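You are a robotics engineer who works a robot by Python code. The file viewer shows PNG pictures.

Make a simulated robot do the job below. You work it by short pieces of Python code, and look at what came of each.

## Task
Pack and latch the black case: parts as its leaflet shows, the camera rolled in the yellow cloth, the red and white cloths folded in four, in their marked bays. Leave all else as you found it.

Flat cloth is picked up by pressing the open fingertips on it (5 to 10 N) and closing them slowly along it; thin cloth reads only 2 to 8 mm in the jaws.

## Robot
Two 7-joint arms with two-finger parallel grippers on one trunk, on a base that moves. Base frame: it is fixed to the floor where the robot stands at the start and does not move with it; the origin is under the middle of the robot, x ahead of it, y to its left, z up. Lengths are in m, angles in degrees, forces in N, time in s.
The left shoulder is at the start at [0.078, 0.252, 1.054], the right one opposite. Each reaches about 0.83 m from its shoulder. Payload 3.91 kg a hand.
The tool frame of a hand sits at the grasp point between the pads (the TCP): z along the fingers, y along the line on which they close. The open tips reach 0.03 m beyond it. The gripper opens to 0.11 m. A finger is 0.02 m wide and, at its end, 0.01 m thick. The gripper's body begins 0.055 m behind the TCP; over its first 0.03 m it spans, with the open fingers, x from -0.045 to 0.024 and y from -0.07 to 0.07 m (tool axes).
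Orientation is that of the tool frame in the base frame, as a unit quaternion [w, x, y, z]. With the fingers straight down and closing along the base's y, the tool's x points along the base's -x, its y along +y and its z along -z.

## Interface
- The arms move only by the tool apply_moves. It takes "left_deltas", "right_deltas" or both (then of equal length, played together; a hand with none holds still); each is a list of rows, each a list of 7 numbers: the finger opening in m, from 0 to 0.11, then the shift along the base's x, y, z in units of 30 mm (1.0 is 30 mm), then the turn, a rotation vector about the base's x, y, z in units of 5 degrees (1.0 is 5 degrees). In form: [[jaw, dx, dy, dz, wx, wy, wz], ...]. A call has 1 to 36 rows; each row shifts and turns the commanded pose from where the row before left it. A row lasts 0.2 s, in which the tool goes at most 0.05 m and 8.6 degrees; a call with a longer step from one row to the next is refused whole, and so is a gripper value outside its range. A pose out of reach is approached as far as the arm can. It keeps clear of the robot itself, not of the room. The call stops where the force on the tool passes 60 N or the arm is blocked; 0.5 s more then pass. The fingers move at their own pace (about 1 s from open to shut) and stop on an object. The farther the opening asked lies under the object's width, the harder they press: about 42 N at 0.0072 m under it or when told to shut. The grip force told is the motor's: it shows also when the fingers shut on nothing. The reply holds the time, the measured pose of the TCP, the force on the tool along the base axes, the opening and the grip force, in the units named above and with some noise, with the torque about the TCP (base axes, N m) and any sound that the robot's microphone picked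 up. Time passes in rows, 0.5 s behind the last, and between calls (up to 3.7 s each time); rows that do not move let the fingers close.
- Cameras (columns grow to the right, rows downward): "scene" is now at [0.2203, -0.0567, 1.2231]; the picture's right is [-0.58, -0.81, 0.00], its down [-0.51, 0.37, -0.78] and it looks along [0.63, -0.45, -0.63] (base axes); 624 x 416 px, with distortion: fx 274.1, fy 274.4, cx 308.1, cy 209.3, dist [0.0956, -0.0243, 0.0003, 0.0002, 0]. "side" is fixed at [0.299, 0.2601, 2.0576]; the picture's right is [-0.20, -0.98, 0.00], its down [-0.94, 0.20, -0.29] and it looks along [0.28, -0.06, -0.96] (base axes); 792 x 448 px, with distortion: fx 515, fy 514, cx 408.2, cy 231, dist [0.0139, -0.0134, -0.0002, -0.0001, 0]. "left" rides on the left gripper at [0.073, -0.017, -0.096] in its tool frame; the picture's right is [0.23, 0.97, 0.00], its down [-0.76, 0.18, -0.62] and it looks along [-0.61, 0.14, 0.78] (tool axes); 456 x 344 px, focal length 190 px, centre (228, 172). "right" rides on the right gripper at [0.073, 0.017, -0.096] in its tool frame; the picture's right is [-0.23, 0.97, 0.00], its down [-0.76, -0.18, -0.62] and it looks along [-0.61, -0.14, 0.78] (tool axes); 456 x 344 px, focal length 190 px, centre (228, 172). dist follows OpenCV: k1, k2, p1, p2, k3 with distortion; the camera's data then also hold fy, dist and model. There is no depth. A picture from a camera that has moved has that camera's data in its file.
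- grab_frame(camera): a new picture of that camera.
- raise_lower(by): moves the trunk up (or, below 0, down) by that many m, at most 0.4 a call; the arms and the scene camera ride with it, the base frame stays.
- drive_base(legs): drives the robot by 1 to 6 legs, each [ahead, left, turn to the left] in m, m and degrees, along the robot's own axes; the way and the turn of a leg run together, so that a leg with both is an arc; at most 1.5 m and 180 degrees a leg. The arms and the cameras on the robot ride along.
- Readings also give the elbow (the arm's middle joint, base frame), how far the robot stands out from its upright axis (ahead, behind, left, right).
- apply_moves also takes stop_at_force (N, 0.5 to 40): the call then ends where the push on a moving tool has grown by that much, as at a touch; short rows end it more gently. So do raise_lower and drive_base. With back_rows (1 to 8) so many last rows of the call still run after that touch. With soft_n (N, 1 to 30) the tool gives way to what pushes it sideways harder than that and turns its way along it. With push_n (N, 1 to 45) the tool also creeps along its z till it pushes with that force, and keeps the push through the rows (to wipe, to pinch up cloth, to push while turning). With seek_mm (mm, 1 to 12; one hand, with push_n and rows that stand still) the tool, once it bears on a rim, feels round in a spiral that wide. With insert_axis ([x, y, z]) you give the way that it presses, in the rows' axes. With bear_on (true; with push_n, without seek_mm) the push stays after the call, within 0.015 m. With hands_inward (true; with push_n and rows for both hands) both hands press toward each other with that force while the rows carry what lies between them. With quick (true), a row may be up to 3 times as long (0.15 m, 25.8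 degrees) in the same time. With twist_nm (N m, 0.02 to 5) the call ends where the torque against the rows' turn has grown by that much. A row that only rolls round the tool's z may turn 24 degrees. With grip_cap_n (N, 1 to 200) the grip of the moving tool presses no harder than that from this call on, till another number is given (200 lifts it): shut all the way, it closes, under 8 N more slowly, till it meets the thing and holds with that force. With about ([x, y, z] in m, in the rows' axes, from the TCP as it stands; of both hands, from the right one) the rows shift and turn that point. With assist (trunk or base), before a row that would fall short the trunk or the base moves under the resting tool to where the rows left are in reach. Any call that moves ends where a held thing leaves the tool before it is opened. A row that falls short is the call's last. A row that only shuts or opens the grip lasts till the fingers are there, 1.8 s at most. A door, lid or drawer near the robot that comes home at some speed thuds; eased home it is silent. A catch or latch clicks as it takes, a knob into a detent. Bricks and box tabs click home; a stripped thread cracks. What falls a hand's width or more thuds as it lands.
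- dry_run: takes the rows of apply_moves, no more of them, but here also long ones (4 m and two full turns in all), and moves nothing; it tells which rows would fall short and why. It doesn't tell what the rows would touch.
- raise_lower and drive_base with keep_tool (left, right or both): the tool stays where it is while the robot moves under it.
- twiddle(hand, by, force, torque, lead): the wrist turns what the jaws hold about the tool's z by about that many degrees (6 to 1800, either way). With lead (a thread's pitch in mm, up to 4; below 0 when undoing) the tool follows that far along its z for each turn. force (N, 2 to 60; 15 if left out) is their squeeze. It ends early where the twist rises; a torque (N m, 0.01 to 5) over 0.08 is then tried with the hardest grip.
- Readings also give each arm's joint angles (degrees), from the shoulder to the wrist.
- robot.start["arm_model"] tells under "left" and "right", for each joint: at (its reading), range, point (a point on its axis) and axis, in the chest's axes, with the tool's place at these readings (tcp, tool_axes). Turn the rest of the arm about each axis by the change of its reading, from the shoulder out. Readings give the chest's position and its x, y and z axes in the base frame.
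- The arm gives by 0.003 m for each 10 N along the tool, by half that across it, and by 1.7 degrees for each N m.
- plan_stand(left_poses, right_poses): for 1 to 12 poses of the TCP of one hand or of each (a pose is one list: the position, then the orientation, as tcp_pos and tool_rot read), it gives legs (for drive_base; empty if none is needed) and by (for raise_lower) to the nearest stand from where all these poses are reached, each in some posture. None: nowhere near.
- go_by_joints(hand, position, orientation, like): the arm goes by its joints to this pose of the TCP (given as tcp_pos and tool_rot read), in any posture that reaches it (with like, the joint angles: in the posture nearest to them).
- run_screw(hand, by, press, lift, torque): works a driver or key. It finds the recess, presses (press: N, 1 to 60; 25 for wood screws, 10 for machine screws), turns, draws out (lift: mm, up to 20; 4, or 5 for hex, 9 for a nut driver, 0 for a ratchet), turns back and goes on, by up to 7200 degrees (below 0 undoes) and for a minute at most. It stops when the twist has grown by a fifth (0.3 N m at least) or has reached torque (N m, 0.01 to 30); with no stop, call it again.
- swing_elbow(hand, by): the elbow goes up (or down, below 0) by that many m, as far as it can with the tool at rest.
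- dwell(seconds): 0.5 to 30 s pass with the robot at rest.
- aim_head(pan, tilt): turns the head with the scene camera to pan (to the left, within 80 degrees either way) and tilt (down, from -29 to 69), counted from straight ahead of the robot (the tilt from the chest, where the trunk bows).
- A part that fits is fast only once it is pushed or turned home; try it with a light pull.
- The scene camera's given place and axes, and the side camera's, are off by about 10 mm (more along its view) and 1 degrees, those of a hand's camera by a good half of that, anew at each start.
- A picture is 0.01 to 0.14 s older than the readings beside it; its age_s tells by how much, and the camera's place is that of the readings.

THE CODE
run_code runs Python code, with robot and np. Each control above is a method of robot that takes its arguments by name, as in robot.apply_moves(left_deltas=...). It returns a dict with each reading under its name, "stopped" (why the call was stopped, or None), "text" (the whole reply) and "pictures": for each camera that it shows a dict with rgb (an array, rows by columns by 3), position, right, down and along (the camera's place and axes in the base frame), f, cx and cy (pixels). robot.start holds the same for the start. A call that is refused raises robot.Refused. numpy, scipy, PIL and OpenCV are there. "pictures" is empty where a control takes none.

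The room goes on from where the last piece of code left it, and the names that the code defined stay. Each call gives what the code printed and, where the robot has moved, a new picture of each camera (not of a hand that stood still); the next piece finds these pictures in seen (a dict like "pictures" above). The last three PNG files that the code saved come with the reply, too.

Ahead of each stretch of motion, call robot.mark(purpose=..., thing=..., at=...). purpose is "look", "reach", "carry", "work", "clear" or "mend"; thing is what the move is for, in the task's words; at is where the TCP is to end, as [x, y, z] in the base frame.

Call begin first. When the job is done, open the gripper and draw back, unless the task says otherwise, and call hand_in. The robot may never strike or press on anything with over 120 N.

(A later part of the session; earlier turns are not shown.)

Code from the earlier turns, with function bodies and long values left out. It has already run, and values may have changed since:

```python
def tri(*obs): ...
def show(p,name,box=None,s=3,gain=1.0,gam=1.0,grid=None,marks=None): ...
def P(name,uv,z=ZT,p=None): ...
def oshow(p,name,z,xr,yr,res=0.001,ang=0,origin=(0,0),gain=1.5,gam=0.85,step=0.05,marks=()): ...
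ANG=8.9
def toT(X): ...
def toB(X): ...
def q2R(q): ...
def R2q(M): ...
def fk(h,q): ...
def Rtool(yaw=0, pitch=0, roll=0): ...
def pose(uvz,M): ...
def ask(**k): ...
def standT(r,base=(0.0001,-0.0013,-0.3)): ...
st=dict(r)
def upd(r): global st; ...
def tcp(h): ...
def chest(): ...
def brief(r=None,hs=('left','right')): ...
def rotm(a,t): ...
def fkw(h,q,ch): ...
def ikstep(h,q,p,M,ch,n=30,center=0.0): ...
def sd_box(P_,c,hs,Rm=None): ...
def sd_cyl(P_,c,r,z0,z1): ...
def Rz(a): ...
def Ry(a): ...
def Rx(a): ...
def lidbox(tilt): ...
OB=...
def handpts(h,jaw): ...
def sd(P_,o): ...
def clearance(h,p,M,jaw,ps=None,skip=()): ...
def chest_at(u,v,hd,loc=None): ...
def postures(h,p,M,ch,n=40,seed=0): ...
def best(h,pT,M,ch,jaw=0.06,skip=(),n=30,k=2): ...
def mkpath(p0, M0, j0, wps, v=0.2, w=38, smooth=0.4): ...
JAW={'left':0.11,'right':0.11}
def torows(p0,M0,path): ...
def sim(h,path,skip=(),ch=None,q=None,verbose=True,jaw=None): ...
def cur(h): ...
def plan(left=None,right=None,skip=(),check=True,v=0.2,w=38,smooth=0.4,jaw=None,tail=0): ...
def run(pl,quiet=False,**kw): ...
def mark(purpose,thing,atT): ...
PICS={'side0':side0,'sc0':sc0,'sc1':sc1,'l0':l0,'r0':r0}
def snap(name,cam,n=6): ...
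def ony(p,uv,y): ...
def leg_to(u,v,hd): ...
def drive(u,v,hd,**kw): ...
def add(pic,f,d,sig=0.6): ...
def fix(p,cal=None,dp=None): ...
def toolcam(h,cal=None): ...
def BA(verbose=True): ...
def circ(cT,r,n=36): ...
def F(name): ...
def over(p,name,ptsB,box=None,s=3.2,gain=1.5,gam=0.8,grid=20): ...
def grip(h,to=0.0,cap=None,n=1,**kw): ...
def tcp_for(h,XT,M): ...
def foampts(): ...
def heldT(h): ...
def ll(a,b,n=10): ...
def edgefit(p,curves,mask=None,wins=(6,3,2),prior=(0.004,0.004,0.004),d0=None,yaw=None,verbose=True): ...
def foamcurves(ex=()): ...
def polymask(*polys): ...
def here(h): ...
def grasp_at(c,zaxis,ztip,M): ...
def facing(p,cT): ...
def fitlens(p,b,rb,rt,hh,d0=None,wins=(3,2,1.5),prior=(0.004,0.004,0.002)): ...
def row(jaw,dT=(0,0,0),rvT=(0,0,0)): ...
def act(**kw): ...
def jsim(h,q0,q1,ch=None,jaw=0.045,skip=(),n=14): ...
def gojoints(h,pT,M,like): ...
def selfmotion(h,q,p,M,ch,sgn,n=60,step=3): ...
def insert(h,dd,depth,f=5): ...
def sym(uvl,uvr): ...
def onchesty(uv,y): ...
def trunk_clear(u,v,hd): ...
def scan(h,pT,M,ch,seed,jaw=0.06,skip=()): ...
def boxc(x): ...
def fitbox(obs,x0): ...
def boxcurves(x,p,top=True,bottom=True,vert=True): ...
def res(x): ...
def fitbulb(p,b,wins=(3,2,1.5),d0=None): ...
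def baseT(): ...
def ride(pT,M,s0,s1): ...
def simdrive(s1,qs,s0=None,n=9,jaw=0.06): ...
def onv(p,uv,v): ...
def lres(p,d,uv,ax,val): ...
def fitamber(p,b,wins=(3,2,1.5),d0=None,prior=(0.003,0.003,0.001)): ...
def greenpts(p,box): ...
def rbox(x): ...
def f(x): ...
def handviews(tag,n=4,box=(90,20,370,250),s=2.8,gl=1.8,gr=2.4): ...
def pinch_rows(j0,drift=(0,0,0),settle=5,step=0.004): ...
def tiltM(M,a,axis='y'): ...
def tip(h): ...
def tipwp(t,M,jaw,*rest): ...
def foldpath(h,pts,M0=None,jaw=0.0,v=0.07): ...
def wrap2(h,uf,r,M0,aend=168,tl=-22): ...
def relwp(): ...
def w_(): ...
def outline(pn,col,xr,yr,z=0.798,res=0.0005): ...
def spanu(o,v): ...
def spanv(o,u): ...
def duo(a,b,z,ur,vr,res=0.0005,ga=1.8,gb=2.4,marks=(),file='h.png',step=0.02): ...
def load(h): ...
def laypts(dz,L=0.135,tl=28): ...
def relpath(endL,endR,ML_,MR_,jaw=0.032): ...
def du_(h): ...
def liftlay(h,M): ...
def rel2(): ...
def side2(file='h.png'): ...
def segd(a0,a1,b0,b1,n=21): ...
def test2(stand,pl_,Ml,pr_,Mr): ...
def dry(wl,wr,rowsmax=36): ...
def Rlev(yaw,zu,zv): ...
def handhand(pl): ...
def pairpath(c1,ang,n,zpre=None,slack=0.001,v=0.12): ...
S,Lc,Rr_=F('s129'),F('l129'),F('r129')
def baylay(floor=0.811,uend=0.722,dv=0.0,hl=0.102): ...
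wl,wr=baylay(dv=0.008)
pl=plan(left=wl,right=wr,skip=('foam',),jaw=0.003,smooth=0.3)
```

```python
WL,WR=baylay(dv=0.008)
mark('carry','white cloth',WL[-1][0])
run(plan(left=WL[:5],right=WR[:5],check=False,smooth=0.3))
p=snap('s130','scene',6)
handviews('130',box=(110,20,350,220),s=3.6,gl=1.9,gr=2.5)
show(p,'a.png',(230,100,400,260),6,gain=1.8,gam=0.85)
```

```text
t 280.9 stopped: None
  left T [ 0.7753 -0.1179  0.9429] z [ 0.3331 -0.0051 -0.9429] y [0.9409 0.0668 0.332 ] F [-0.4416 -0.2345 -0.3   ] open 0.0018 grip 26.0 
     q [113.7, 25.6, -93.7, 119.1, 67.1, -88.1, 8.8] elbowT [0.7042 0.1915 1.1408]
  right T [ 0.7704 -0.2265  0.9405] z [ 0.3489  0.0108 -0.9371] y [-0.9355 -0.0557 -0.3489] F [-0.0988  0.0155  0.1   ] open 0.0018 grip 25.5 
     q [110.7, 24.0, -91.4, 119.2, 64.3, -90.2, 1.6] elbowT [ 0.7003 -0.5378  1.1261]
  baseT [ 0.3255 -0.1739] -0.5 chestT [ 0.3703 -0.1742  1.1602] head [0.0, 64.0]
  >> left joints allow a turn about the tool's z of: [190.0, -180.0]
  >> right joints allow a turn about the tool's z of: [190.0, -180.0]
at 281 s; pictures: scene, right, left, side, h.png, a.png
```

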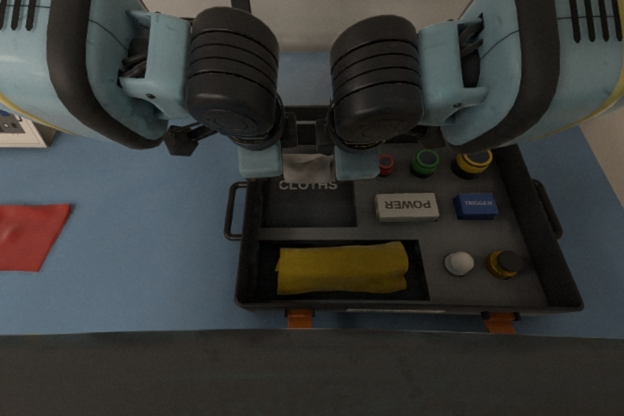

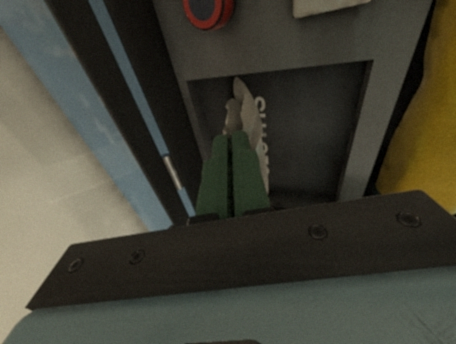

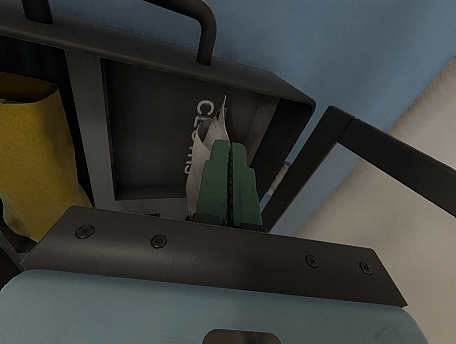

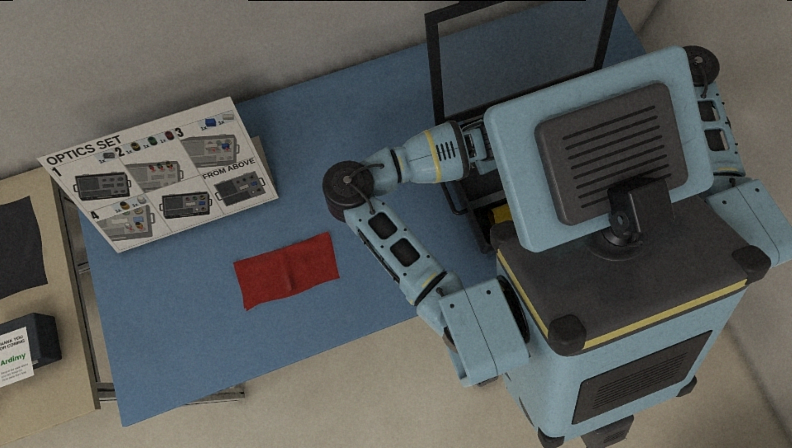

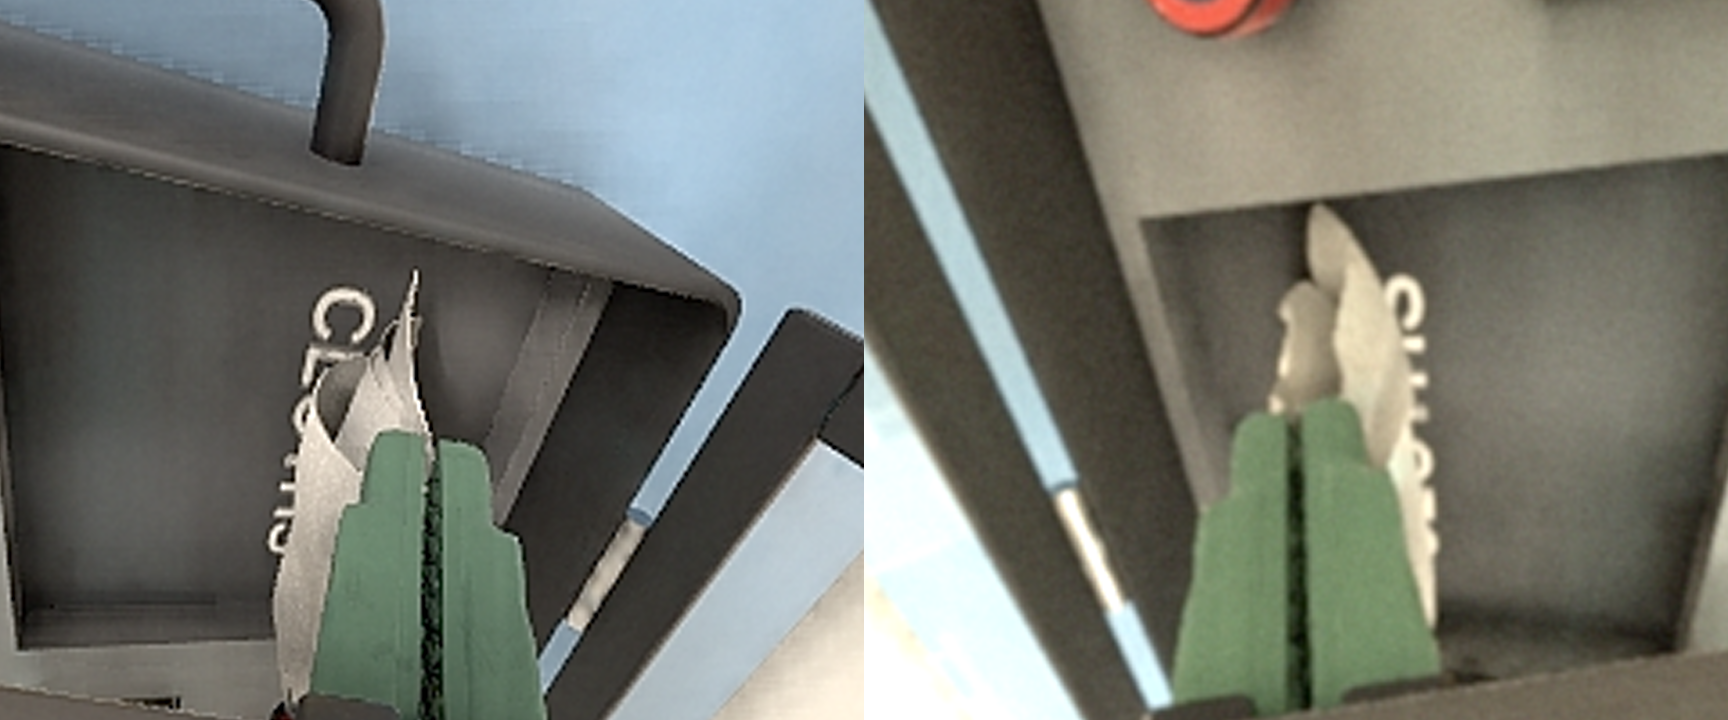

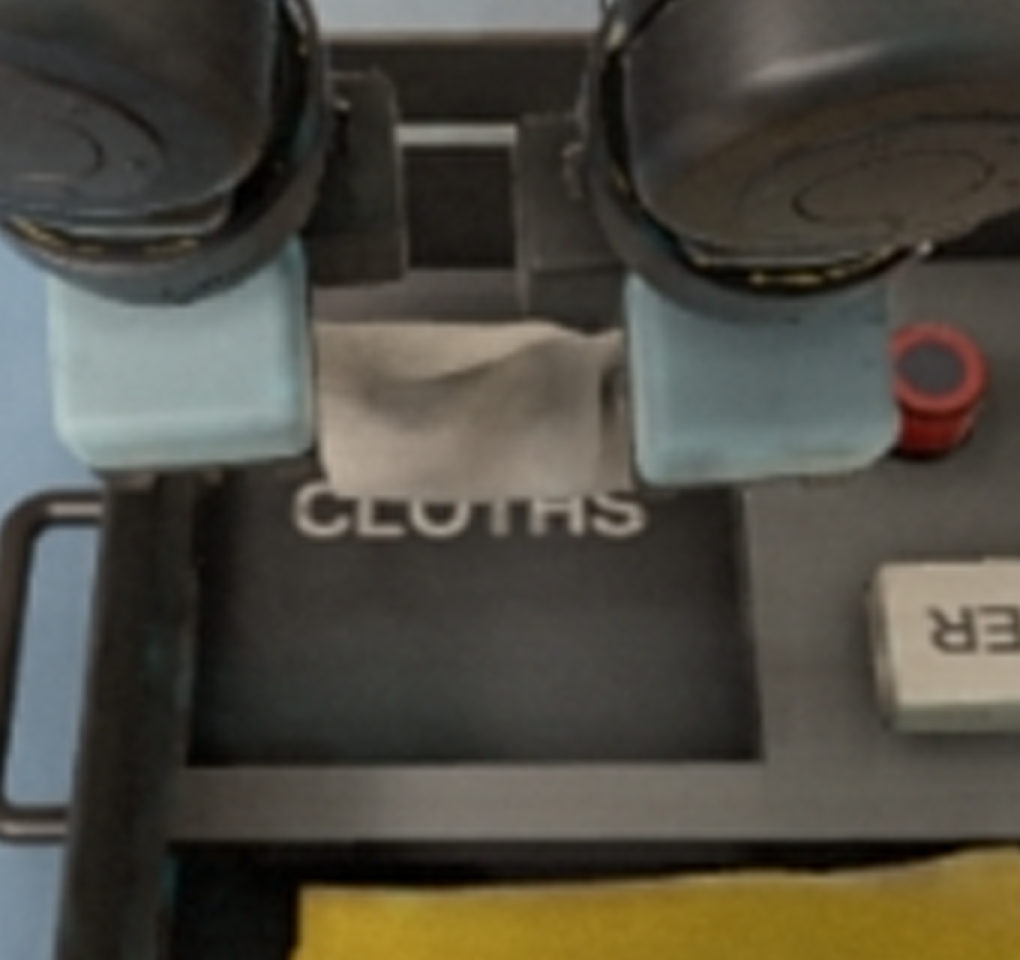

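```python
wl=[(w[0]+[0,0.0015*(i>0),0],)+w[1:] for i,w in enumerate(WL[5:])];wr=[(w[0]+[0,-0.0015*(i>0),0],)+w[1:] for i,w in enumerate(WR[5:])]
run(plan(left=wl,right=wr,check=False,smooth=0.3))
p=snap('s131','scene',6)
handviews('131',box=(110,20,350,220),s=3.6,gl=1.9,gr=2.5)
duo('l131','r131',0.815,(0.64,0.90),(-0.31,-0.05),res=0.0004,file='a.png')
```

```text
t 283.6 stopped: None
  left T [ 0.7077 -0.1168  0.8718] z [ 0.4291 -0.0048 -0.9032] y [0.9016 0.0635 0.428 ] F [-0.488  -0.5309 -0.4   ] open 0.0018 grip 25.9 
     q [105.4, 23.3, -103.6, 130.4, 47.8, -91.5, 24.7] elbowT [0.7021 0.1795 1.091 ]
  right T [ 0.7025 -0.2275  0.8692] z [ 0.4445  0.0161 -0.8956] y [-0.8943 -0.0503 -0.4447] F [0.0619 0.3952 0.    ] open 0.0018 grip 25.4 
     q [102.9, 22.1, -102.4, 130.4, 45.0, -93.1, 17.3] elbowT [ 0.6958 -0.527   1.0781]
  baseT [ 0.3255 -0.1739] -0.5 chestT [ 0.3698 -0.1743  1.1612] head [0.0, 64.0]
  >> left joints allow a turn about the tool's z of: [230.0, -180.0]
  >> right joints allow a turn about the tool's z of: [190.0, -220.0]
at 284 s; pictures: scene, right, left, side, h.png, a.png
```

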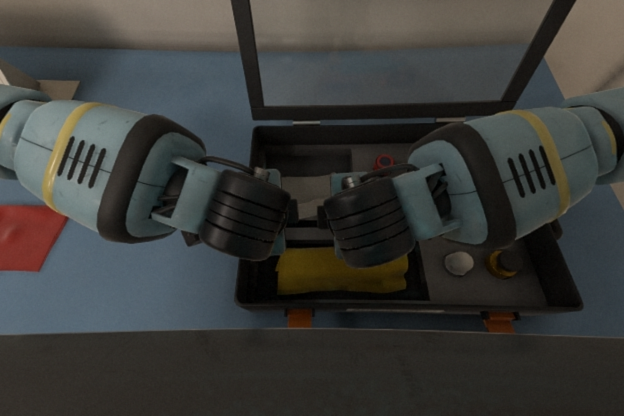

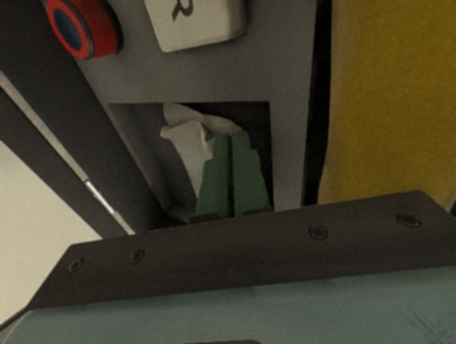

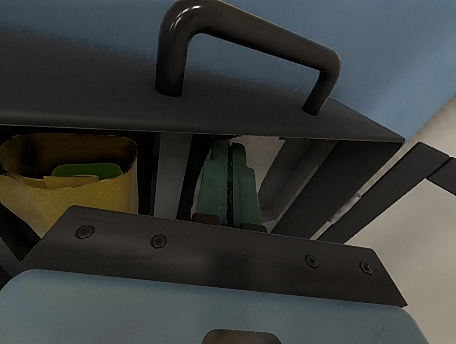

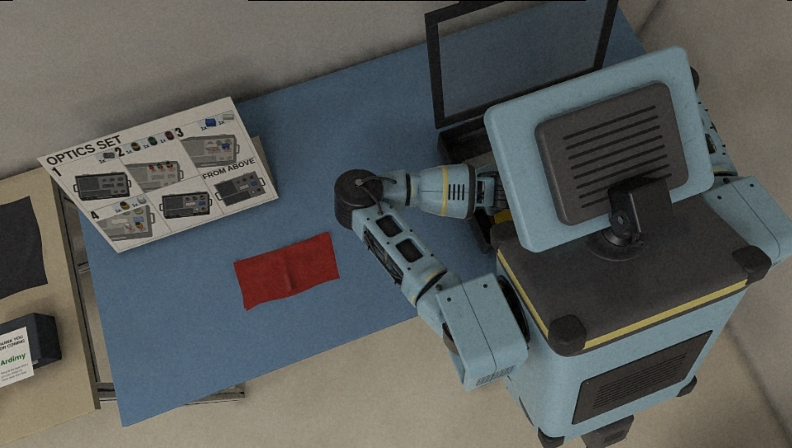

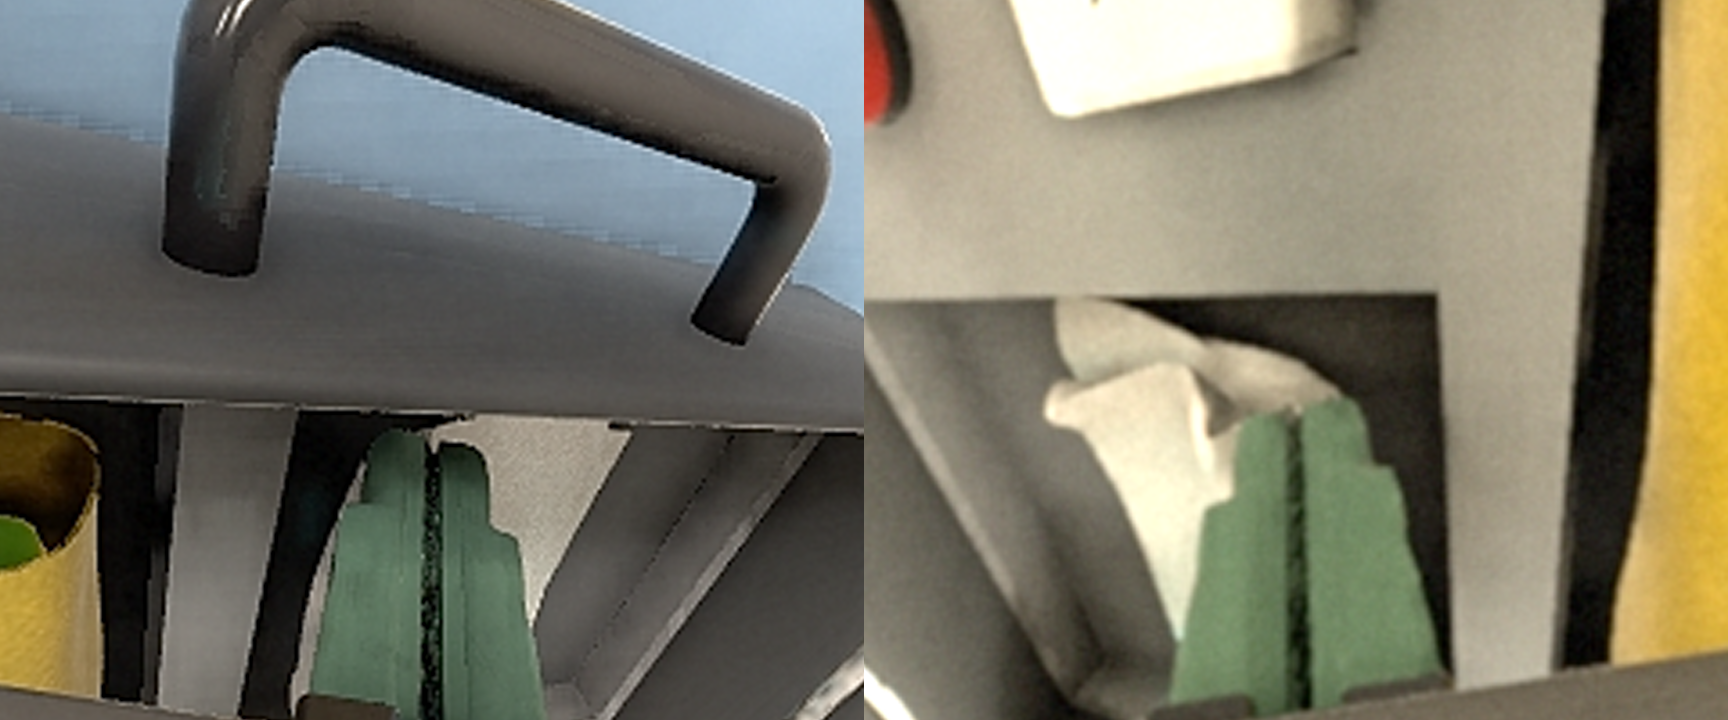

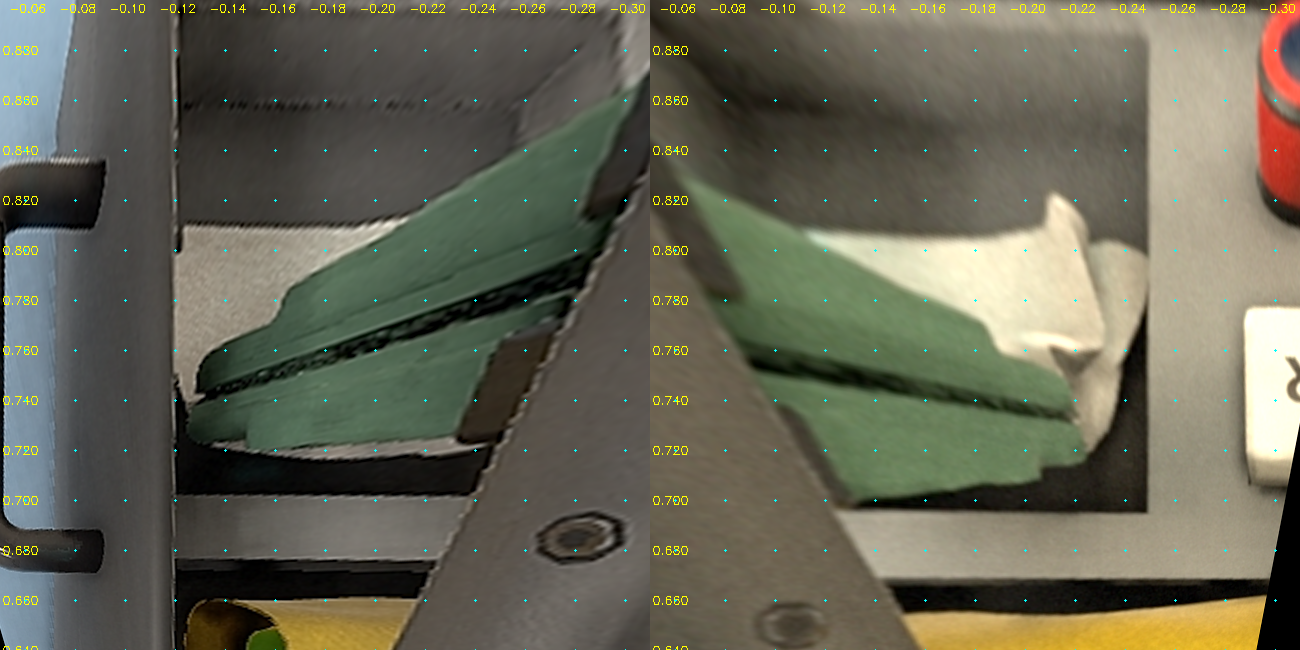

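```python
JAW['left']=JAW['right']=0.016
def bayrel():
    out=[]
    for h,dv in(('left',0.012),('right',-0.012)):
        t=tip(h);M0=cur(h)[1]
        out.append([tipwp(t+[-0.008,dv*0.6,0.022],M0,0.022,0.05),tipwp(t+[-0.008,dv*1.5,0.085],tiltM(M0,20),0.03,0.12)])
    return out
wl,wr=bayrel()
pl=plan(left=wl,right=wr,skip=('foam',))
mark('clear','white cloth',wl[-1][0])
act(left_deltas=[row(0.016)],right_deltas=[row(0.016)])
wl,wr=bayrel()
run(plan(left=wl,right=wr,check=False))
p=snap('s132','scene',6)
handviews('132',box=(90,20,370,230),s=3.2,gl=1.9,gr=2.5)
show(p,'a.png',(230,120,400,260),6,gain=1.8,gam=0.85)
```

```text
left rows 8 ikerr 0.0000 margin 11 q [115.  29. -91. 125.  84. -90.  10.] elbow [0.7  0.21 1.15] 
   clear [(0.02, 'wL', 'finger', 3), (0.023, 'wL', 'hand', 0), (0.028, 'hL', 'finger', 3), (0.034, 'cam', 'finger', 0), (0.043, 'table', 'finger', 0)]
right rows 8 ikerr 0.0000 margin 11 q [113.  28. -89. 126.  82. -91.   4.] elbow [ 0.69 -0.56  1.14] 
   clear [(0.028, 'cam', 'finger', 0), (0.04, 'table', 'finger', 0), (0.044, 'wF', 'hand', 0), (0.053, 'latchL', 'hand', 0), (0.055, 'Pin', 'finger', 2)]
dry: every row is in reach
t 284.1 stopped: None
  left T [ 0.7074 -0.1167  0.8716] z [ 0.4358 -0.0064 -0.9   ] y [0.8984 0.0642 0.4346] F [-0.4107 -0.0369 -0.2   ] open 0.0157 grip 0.1 
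     q [105.4, 23.2, -103.8, 130.6, 47.1, -91.8, 25.0] elbowT [0.7021 0.1795 1.091 ]
  right T [ 0.7021 -0.2277  0.8691] z [ 0.4524  0.0157 -0.8917] y [-0.8903 -0.0506 -0.4526] F [0.3119 0.0524 0.    ] open 0.0158 grip 0.0 
     q [102.9, 22.0, -102.6, 130.6, 44.4, -93.3, 17.6] elbowT [ 0.6957 -0.527   1.077 ]
  baseT [ 0.3255 -0.1739] -0.5 chestT [ 0.3698 -0.1743  1.1612] head [0.0, 64.0]
  >> left joints allow a turn about the tool's z of: [230.0, -180.0]
  >> right joints allow a turn about the tool's z of: [190.0, -220.0]
t 286.4 stopped: None
  left T [ 0.7098 -0.0987  0.9597] z [ 0.1016 -0.0047 -0.9948] y [0.9929 0.0634 0.1011] F [-0.1297 -0.1821 -0.4   ] open 0.0307 grip 0.1 
     q [113.2, 29.1, -88.8, 125.3, 82.9, -91.6, 10.1] elbowT [0.696  0.2108 1.143 ]
  right T [ 0.7039 -0.2458  0.9575] z [ 0.1182  0.0181 -0.9928] y [-0.9914 -0.0536 -0.119 ] F [-0.1607 -0.3797 -0.1   ] open 0.0307 grip 0.1 
     q [110.3, 27.7, -86.6, 125.9, 80.3, -93.3, 4.1] elbowT [ 0.6924 -0.5568  1.1291]
  baseT [ 0.3255 -0.1739] -0.5 chestT [ 0.3695 -0.1744  1.1619] head [0.0, 64.0]
  >> left joints allow a turn about the tool's z of: [180.0, -160.0]
  >> right joints allow a turn about the tool's z of: [170.0, -170.0]
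at 286 s; pictures: scene, right, left, side, h.png, a.png
```

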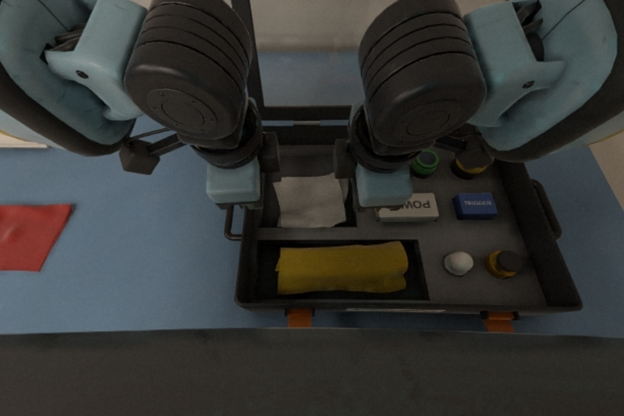

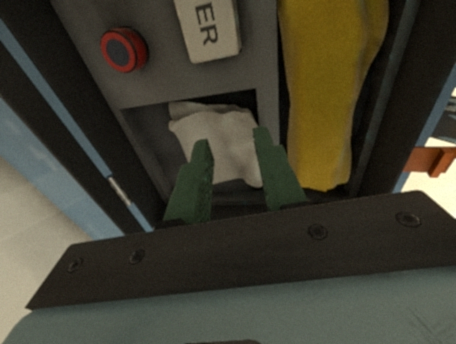

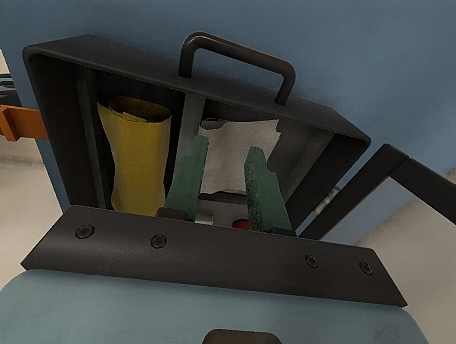

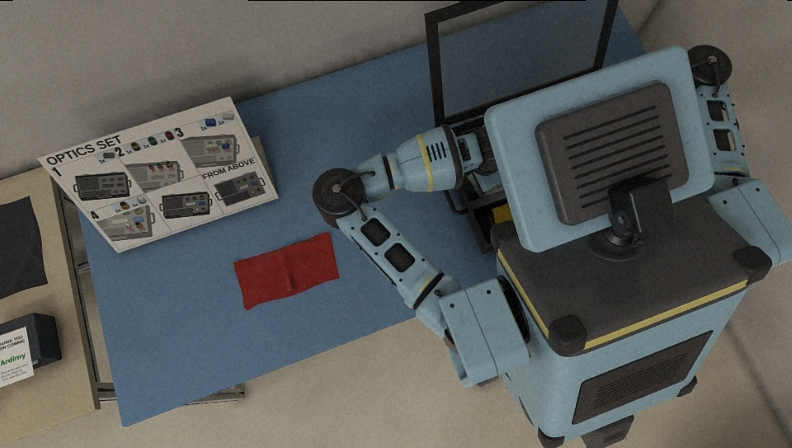

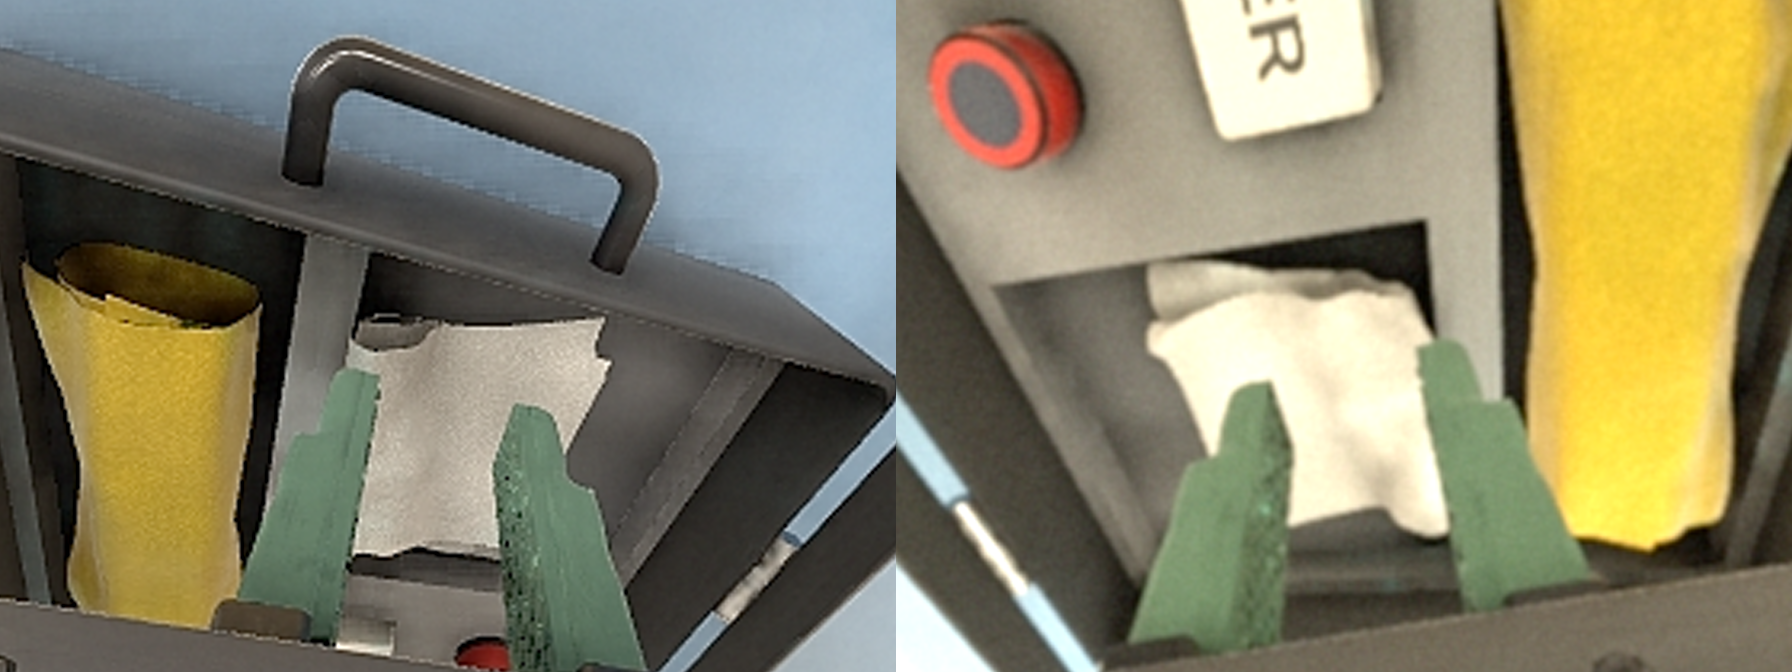

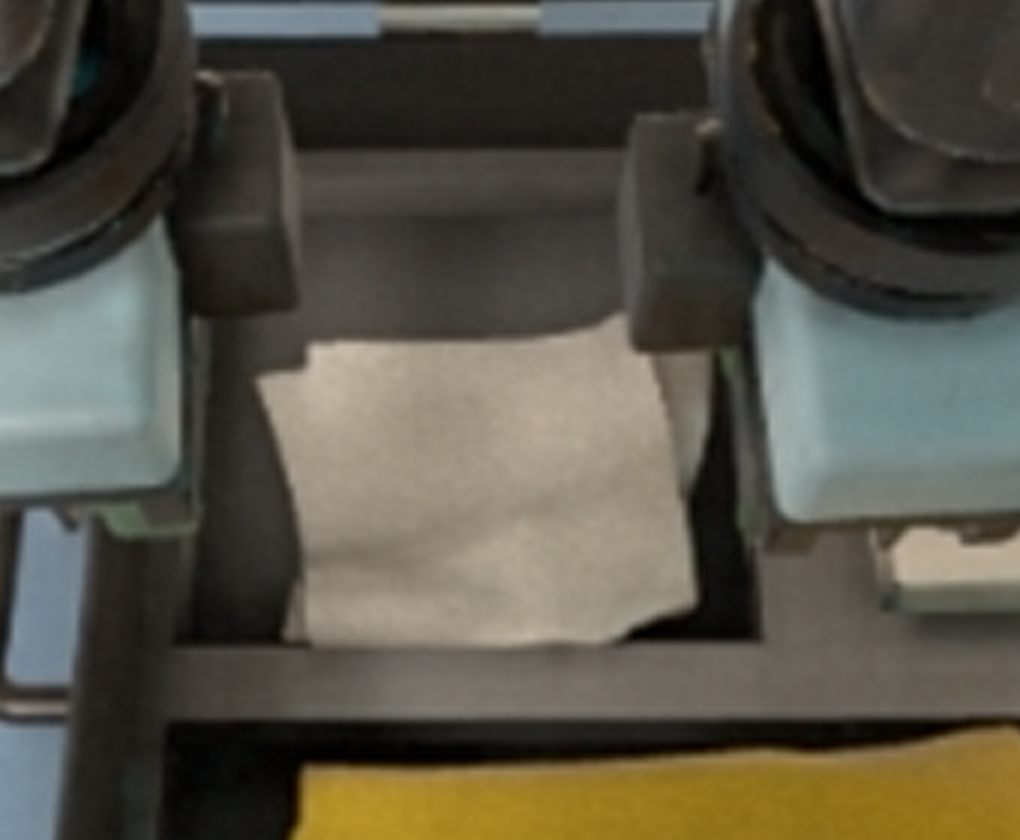

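```python
oshow(F('s132'),'a.png',0.817,(0.66,0.88),(-0.30,-0.06),0.0003,ANG,step=0.02,gain=1.7)
oshow(F('s127'),'b.png',0.799,(0.60,0.80),(0.24,0.56),0.0003,ANG,step=0.02,gain=2.4)
simdrive((0.27,0.316,0.0),{h:np.array(st[h+'_joint angles']) for h in('left','right')},jaw=0.03,n=17)
```

```text
drive {'trunk': (0.119, 'latchL', np.float64(0.0)), 'left': (0.046, 'wL', 'finger', np.float64(0.06)), 'right': (0.043, 'wL', 'finger', np.float64(0.38))}
at 286 s; pictures: a.png, b.png
```

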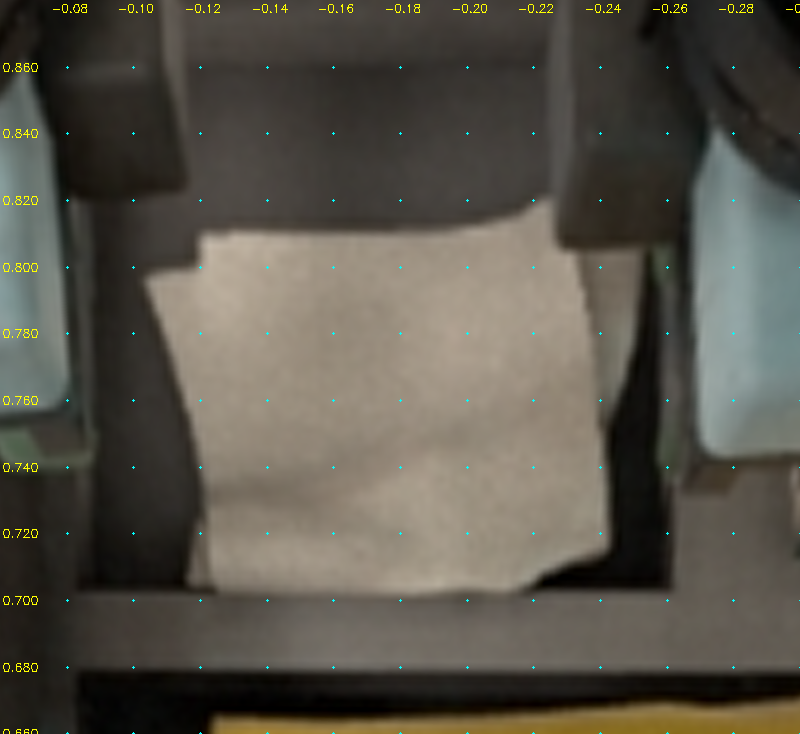

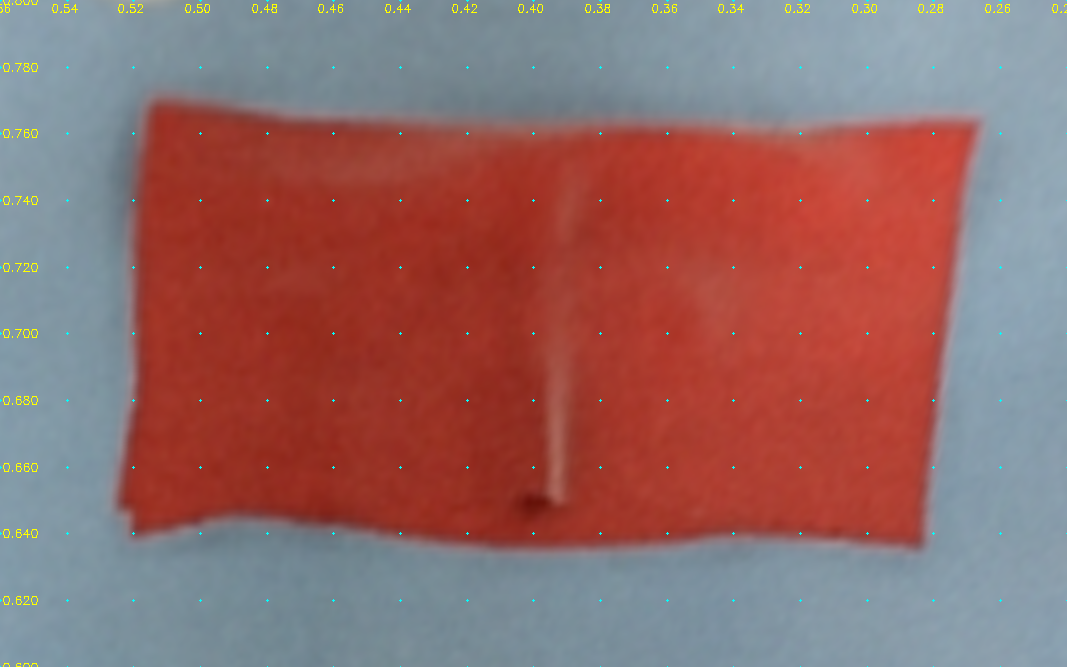

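```python
mark('reach','red cloth',[0.631,0.40,0.85])
drive(0.272,0.316,0.0)
MN=Rlev(-1.0,0.005,-0.006);MF=Rlev(178.0,-0.011,0.015)
nR=np.array([0.630,0.399,0.85]);fR=np.array([0.746,0.399,0.862])
l0,r0=here('left'),here('right')
wl=[(np.array([0.63,0.41,0.90]),Rtool(-45,0),0.03),(nR,MN,0.03)]
wr=[(np.array([0.73,0.28,0.915]),Rtool(135,0),0.034),(fR,MF,0.034)]
pl=plan(left=wl,right=wr,skip=('table',));print(handhand(pl))
```

```text
leg [-0.0557, 0.4896, 0.5]
t 291.1 stopped: None
  left T [0.6533 0.3876 0.9596] z [ 0.1016 -0.0042 -0.9948] y [0.9922 0.0733 0.101 ] F [-0.1821  0.1297 -0.2   ] open 0.0307 grip 0.1 
     q [113.1, 29.1, -88.8, 125.4, 82.8, -91.6, 10.2] elbowT [0.6362 0.696  1.1429]
  right T [0.6494 0.2404 0.9572] z [ 0.1195  0.0172 -0.9927] y [-0.9907 -0.0636 -0.1203] F [-0.0833  0.1143  0.2   ] open 0.0307 grip 0.1 
     q [110.3, 27.7, -86.6, 125.9, 80.2, -93.3, 4.1] elbowT [ 0.6417 -0.071   1.129 ]
  baseT [0.2732 0.3065] 0.3 chestT [0.3141 0.3079 1.162 ] head [0.0, 64.0]
left rows 14 ikerr 0.0000 margin 17 q [100.  31. -96. 124.  71. -86.  93.] elbow [0.62 0.71 1.07] 
   clear [(0.184, 'tab2', 'upper', 13), (0.229, 'leaf', 'hand', 8), (0.239, 'leaf', 'finger', 2), (0.362, 'hL', 'hand', 10), (0.395, 'wL', 'hand', 9)]
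right rows 14 ikerr 0.0000 margin 19 q [ 106.   -3.  -96.   74.   83.  -82. -100.] elbow [0.66 0.1  1.1 ] 
   clear [(0.117, 'leaf', 'hand', 13), (0.137, 'leaf', 'finger', 10), (0.185, 'wL', 'upper', 3), (0.193, 'wF', 'upper', 0), (0.198, 'hL', 'upper', 8)]
dry: every row is in reach
0.0083
at 291 s; pictures: scene, right, left, side
```

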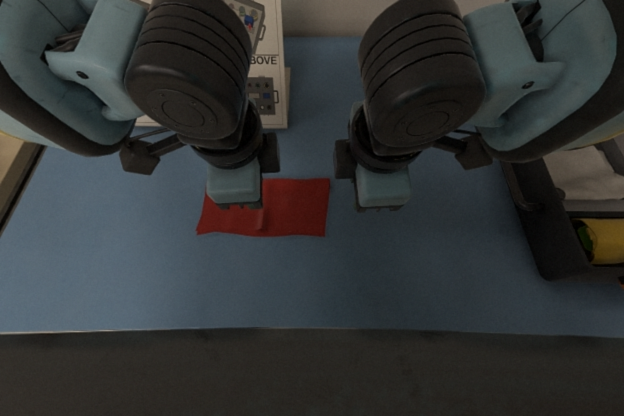

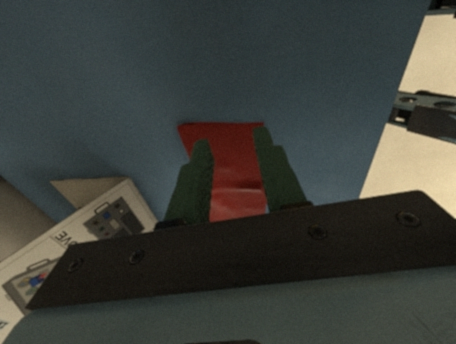

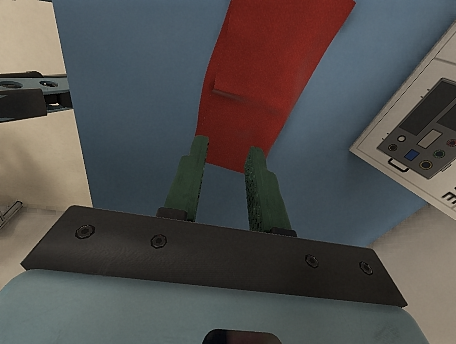

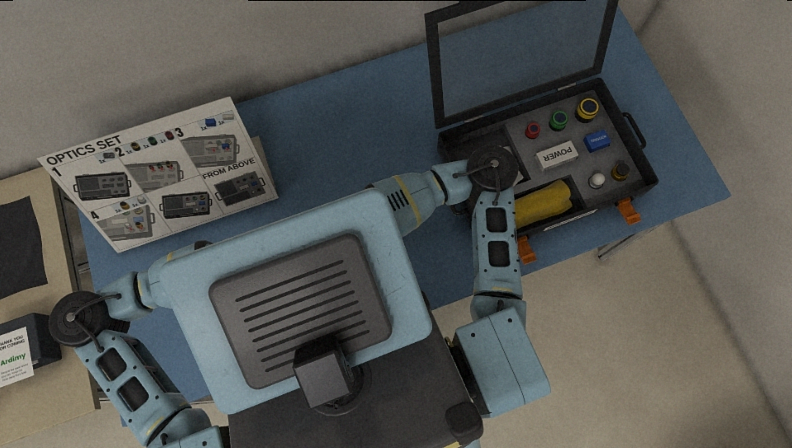

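```python
run(pl)
l=snap('l133','left',16);r_=snap('r133','right',12)
oshow(F('l133'),'a.png',0.799,(0.61,0.69),(0.26,0.54),0.0002,ANG,step=0.02,gain=2.6,marks=[here('left')[:2]])
oshow(F('r133'),'b.png',0.799,(0.68,0.79),(0.25,0.55),0.00022,ANG,step=0.02,gain=2.6,marks=[here('right')[:2]])
```

```text
t 294.4 stopped: None
  left T [0.63   0.3983 0.8504] z [ 0.0058 -0.0025 -1.    ] y [ 0.0133  0.9999 -0.0024] F [ 0.0988 -0.0155  0.    ] open 0.0307 grip 0.0 
     q [95.4, 31.1, -91.3, 123.5, 69.3, -89.7, 91.6] elbowT [0.6136 0.7066 1.052 ]
  right T [0.7465 0.3988 0.8619] z [-0.0124  0.0172 -0.9998] y [-0.0333 -0.9993 -0.0168] F [-0.1297 -0.1821  0.    ] open 0.0338 grip 0.1 
     q [104.0, -2.9, -93.6, 74.2, 81.1, -83.4, -100.1] elbowT [0.658  0.1034 1.088 ]
  baseT [0.2733 0.3065] 0.3 chestT [0.3144 0.3076 1.1625] head [0.0, 64.0]
  >> left joints allow a turn about the tool's z of: [270.0, -90.0]
  >> right joints allow a turn about the tool's z of: [140.0, -70.0]
at 294 s; pictures: scene, right, left, side, a.png, b.png
```

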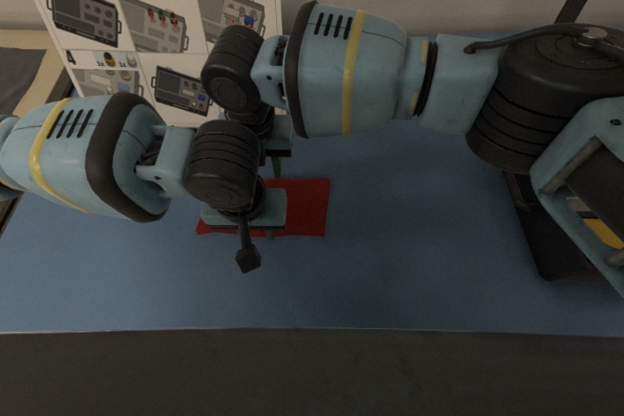

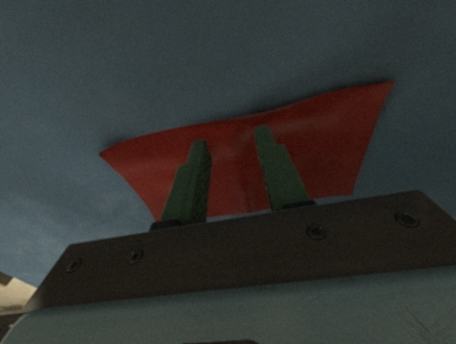

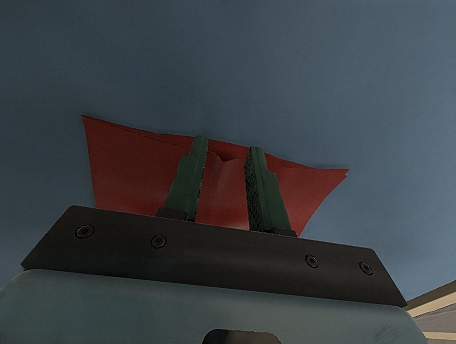

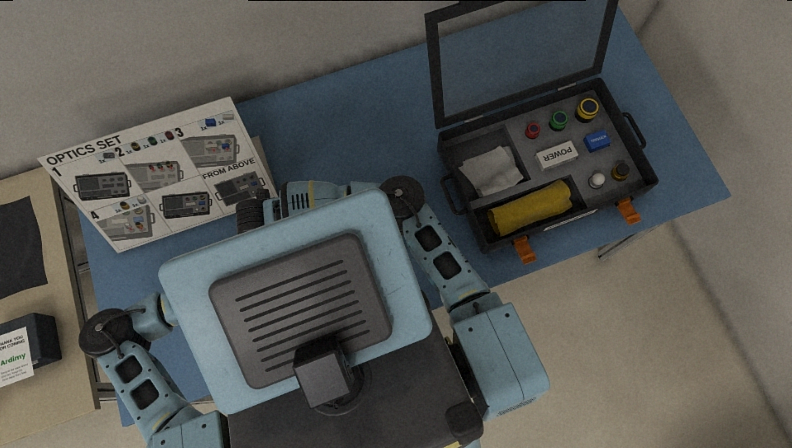

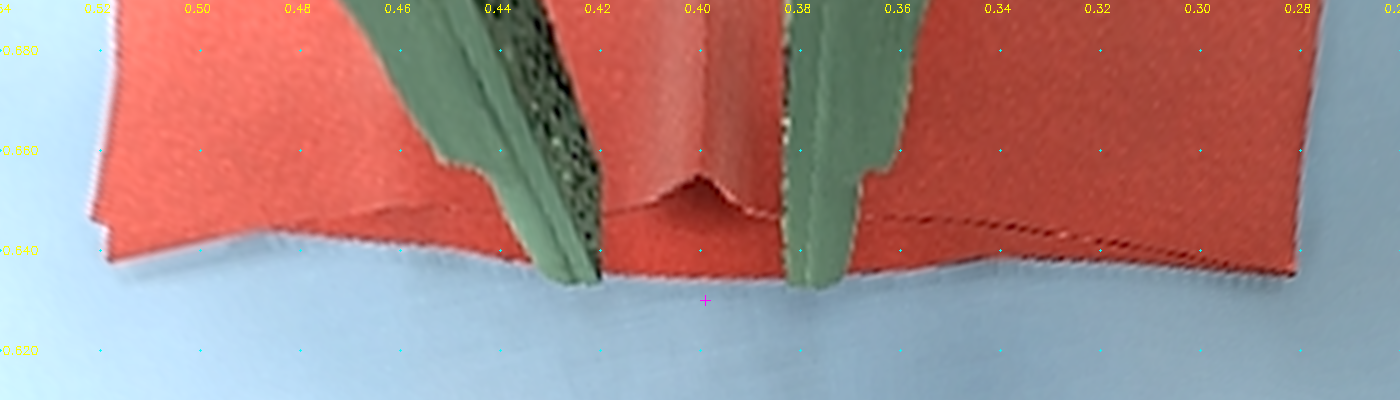

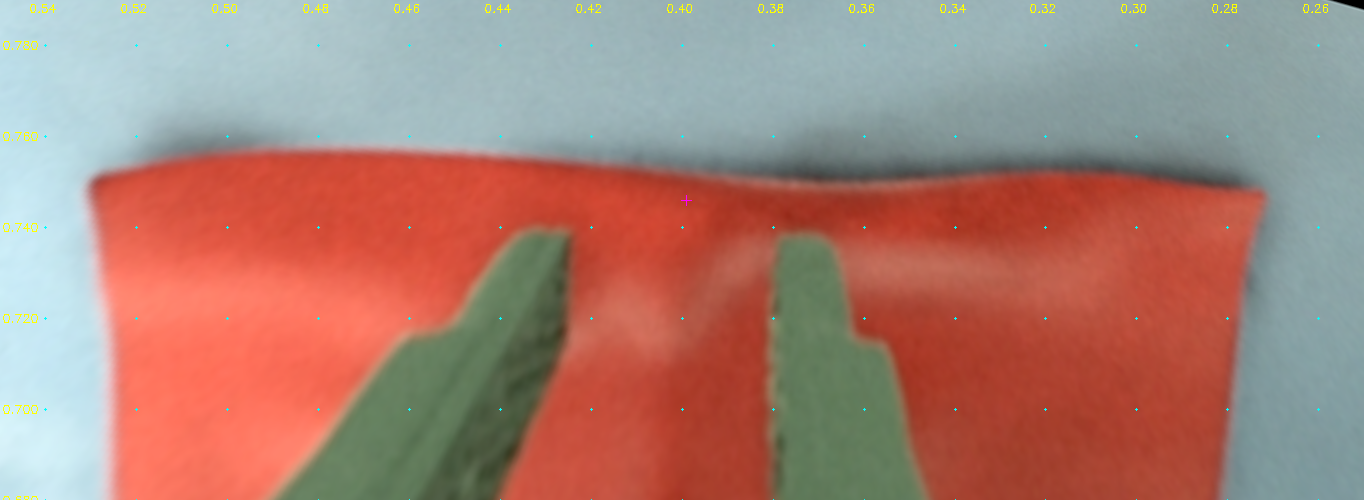

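```python
nR=np.array([0.6318,0.400,0.834]);fR=np.array([0.7425,0.400,0.832])
mark('reach','red cloth',nR)
run(plan(left=[(nR,MN,0.03,0.05)],right=[(fR,MF,0.034,0.06)],check=False),quiet=True)
mark('work','red cloth',nR-[0,0,0.004])
act(left_deltas=[row(0.03)]*5,right_deltas=[row(0.034)]*5,push_n=8)
load('left');load('right')
l=snap('l134','left',12)
oshow(F('l134'),'a.png',0.799,(0.61,0.69),(0.26,0.54),0.0002,ANG,step=0.02,gain=2.6,marks=[here('left')[:2]])
```

```text
t 297.5 stopped: None
  left T [0.6321 0.3991 0.8304] z [ 0.0053 -0.0085 -1.    ] y [ 0.0193  0.9998 -0.0084] F [-0.4321  0.4725  7.    ] open 0.0282 grip 1.8 
     q [94.2, 31.3, -93.3, 121.7, 67.0, -87.0, 90.2] elbowT [0.6108 0.708  1.045 ]
  right T [0.7431 0.3997 0.8279] z [-0.0126  0.0153 -0.9998] y [-0.0333 -0.9993 -0.0148] F [ 0.3452 -1.6736  9.1   ] open 0.0339 grip 0.3 
     q [100.7, -3.7, -95.3, 72.1, 78.5, -81.0, -100.6] elbowT [0.6526 0.1073 1.0689]
  baseT [0.2733 0.3065] 0.3 chestT [0.3137 0.3072 1.1623] head [0.0, 64.0]
  >> left joints allow a turn about the tool's z of: [270.0, -100.0]
  >> right joints allow a turn about the tool's z of: [290.0, -70.0]
left F [-0.43  0.47  7.  ] contact at du 0.0123 dv 0.0094
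right F [ 0.35 -1.67  9.1 ] contact at du -0.0063 dv -0.0059
at 298 s; pictures: scene, right, left, side, a.png
```

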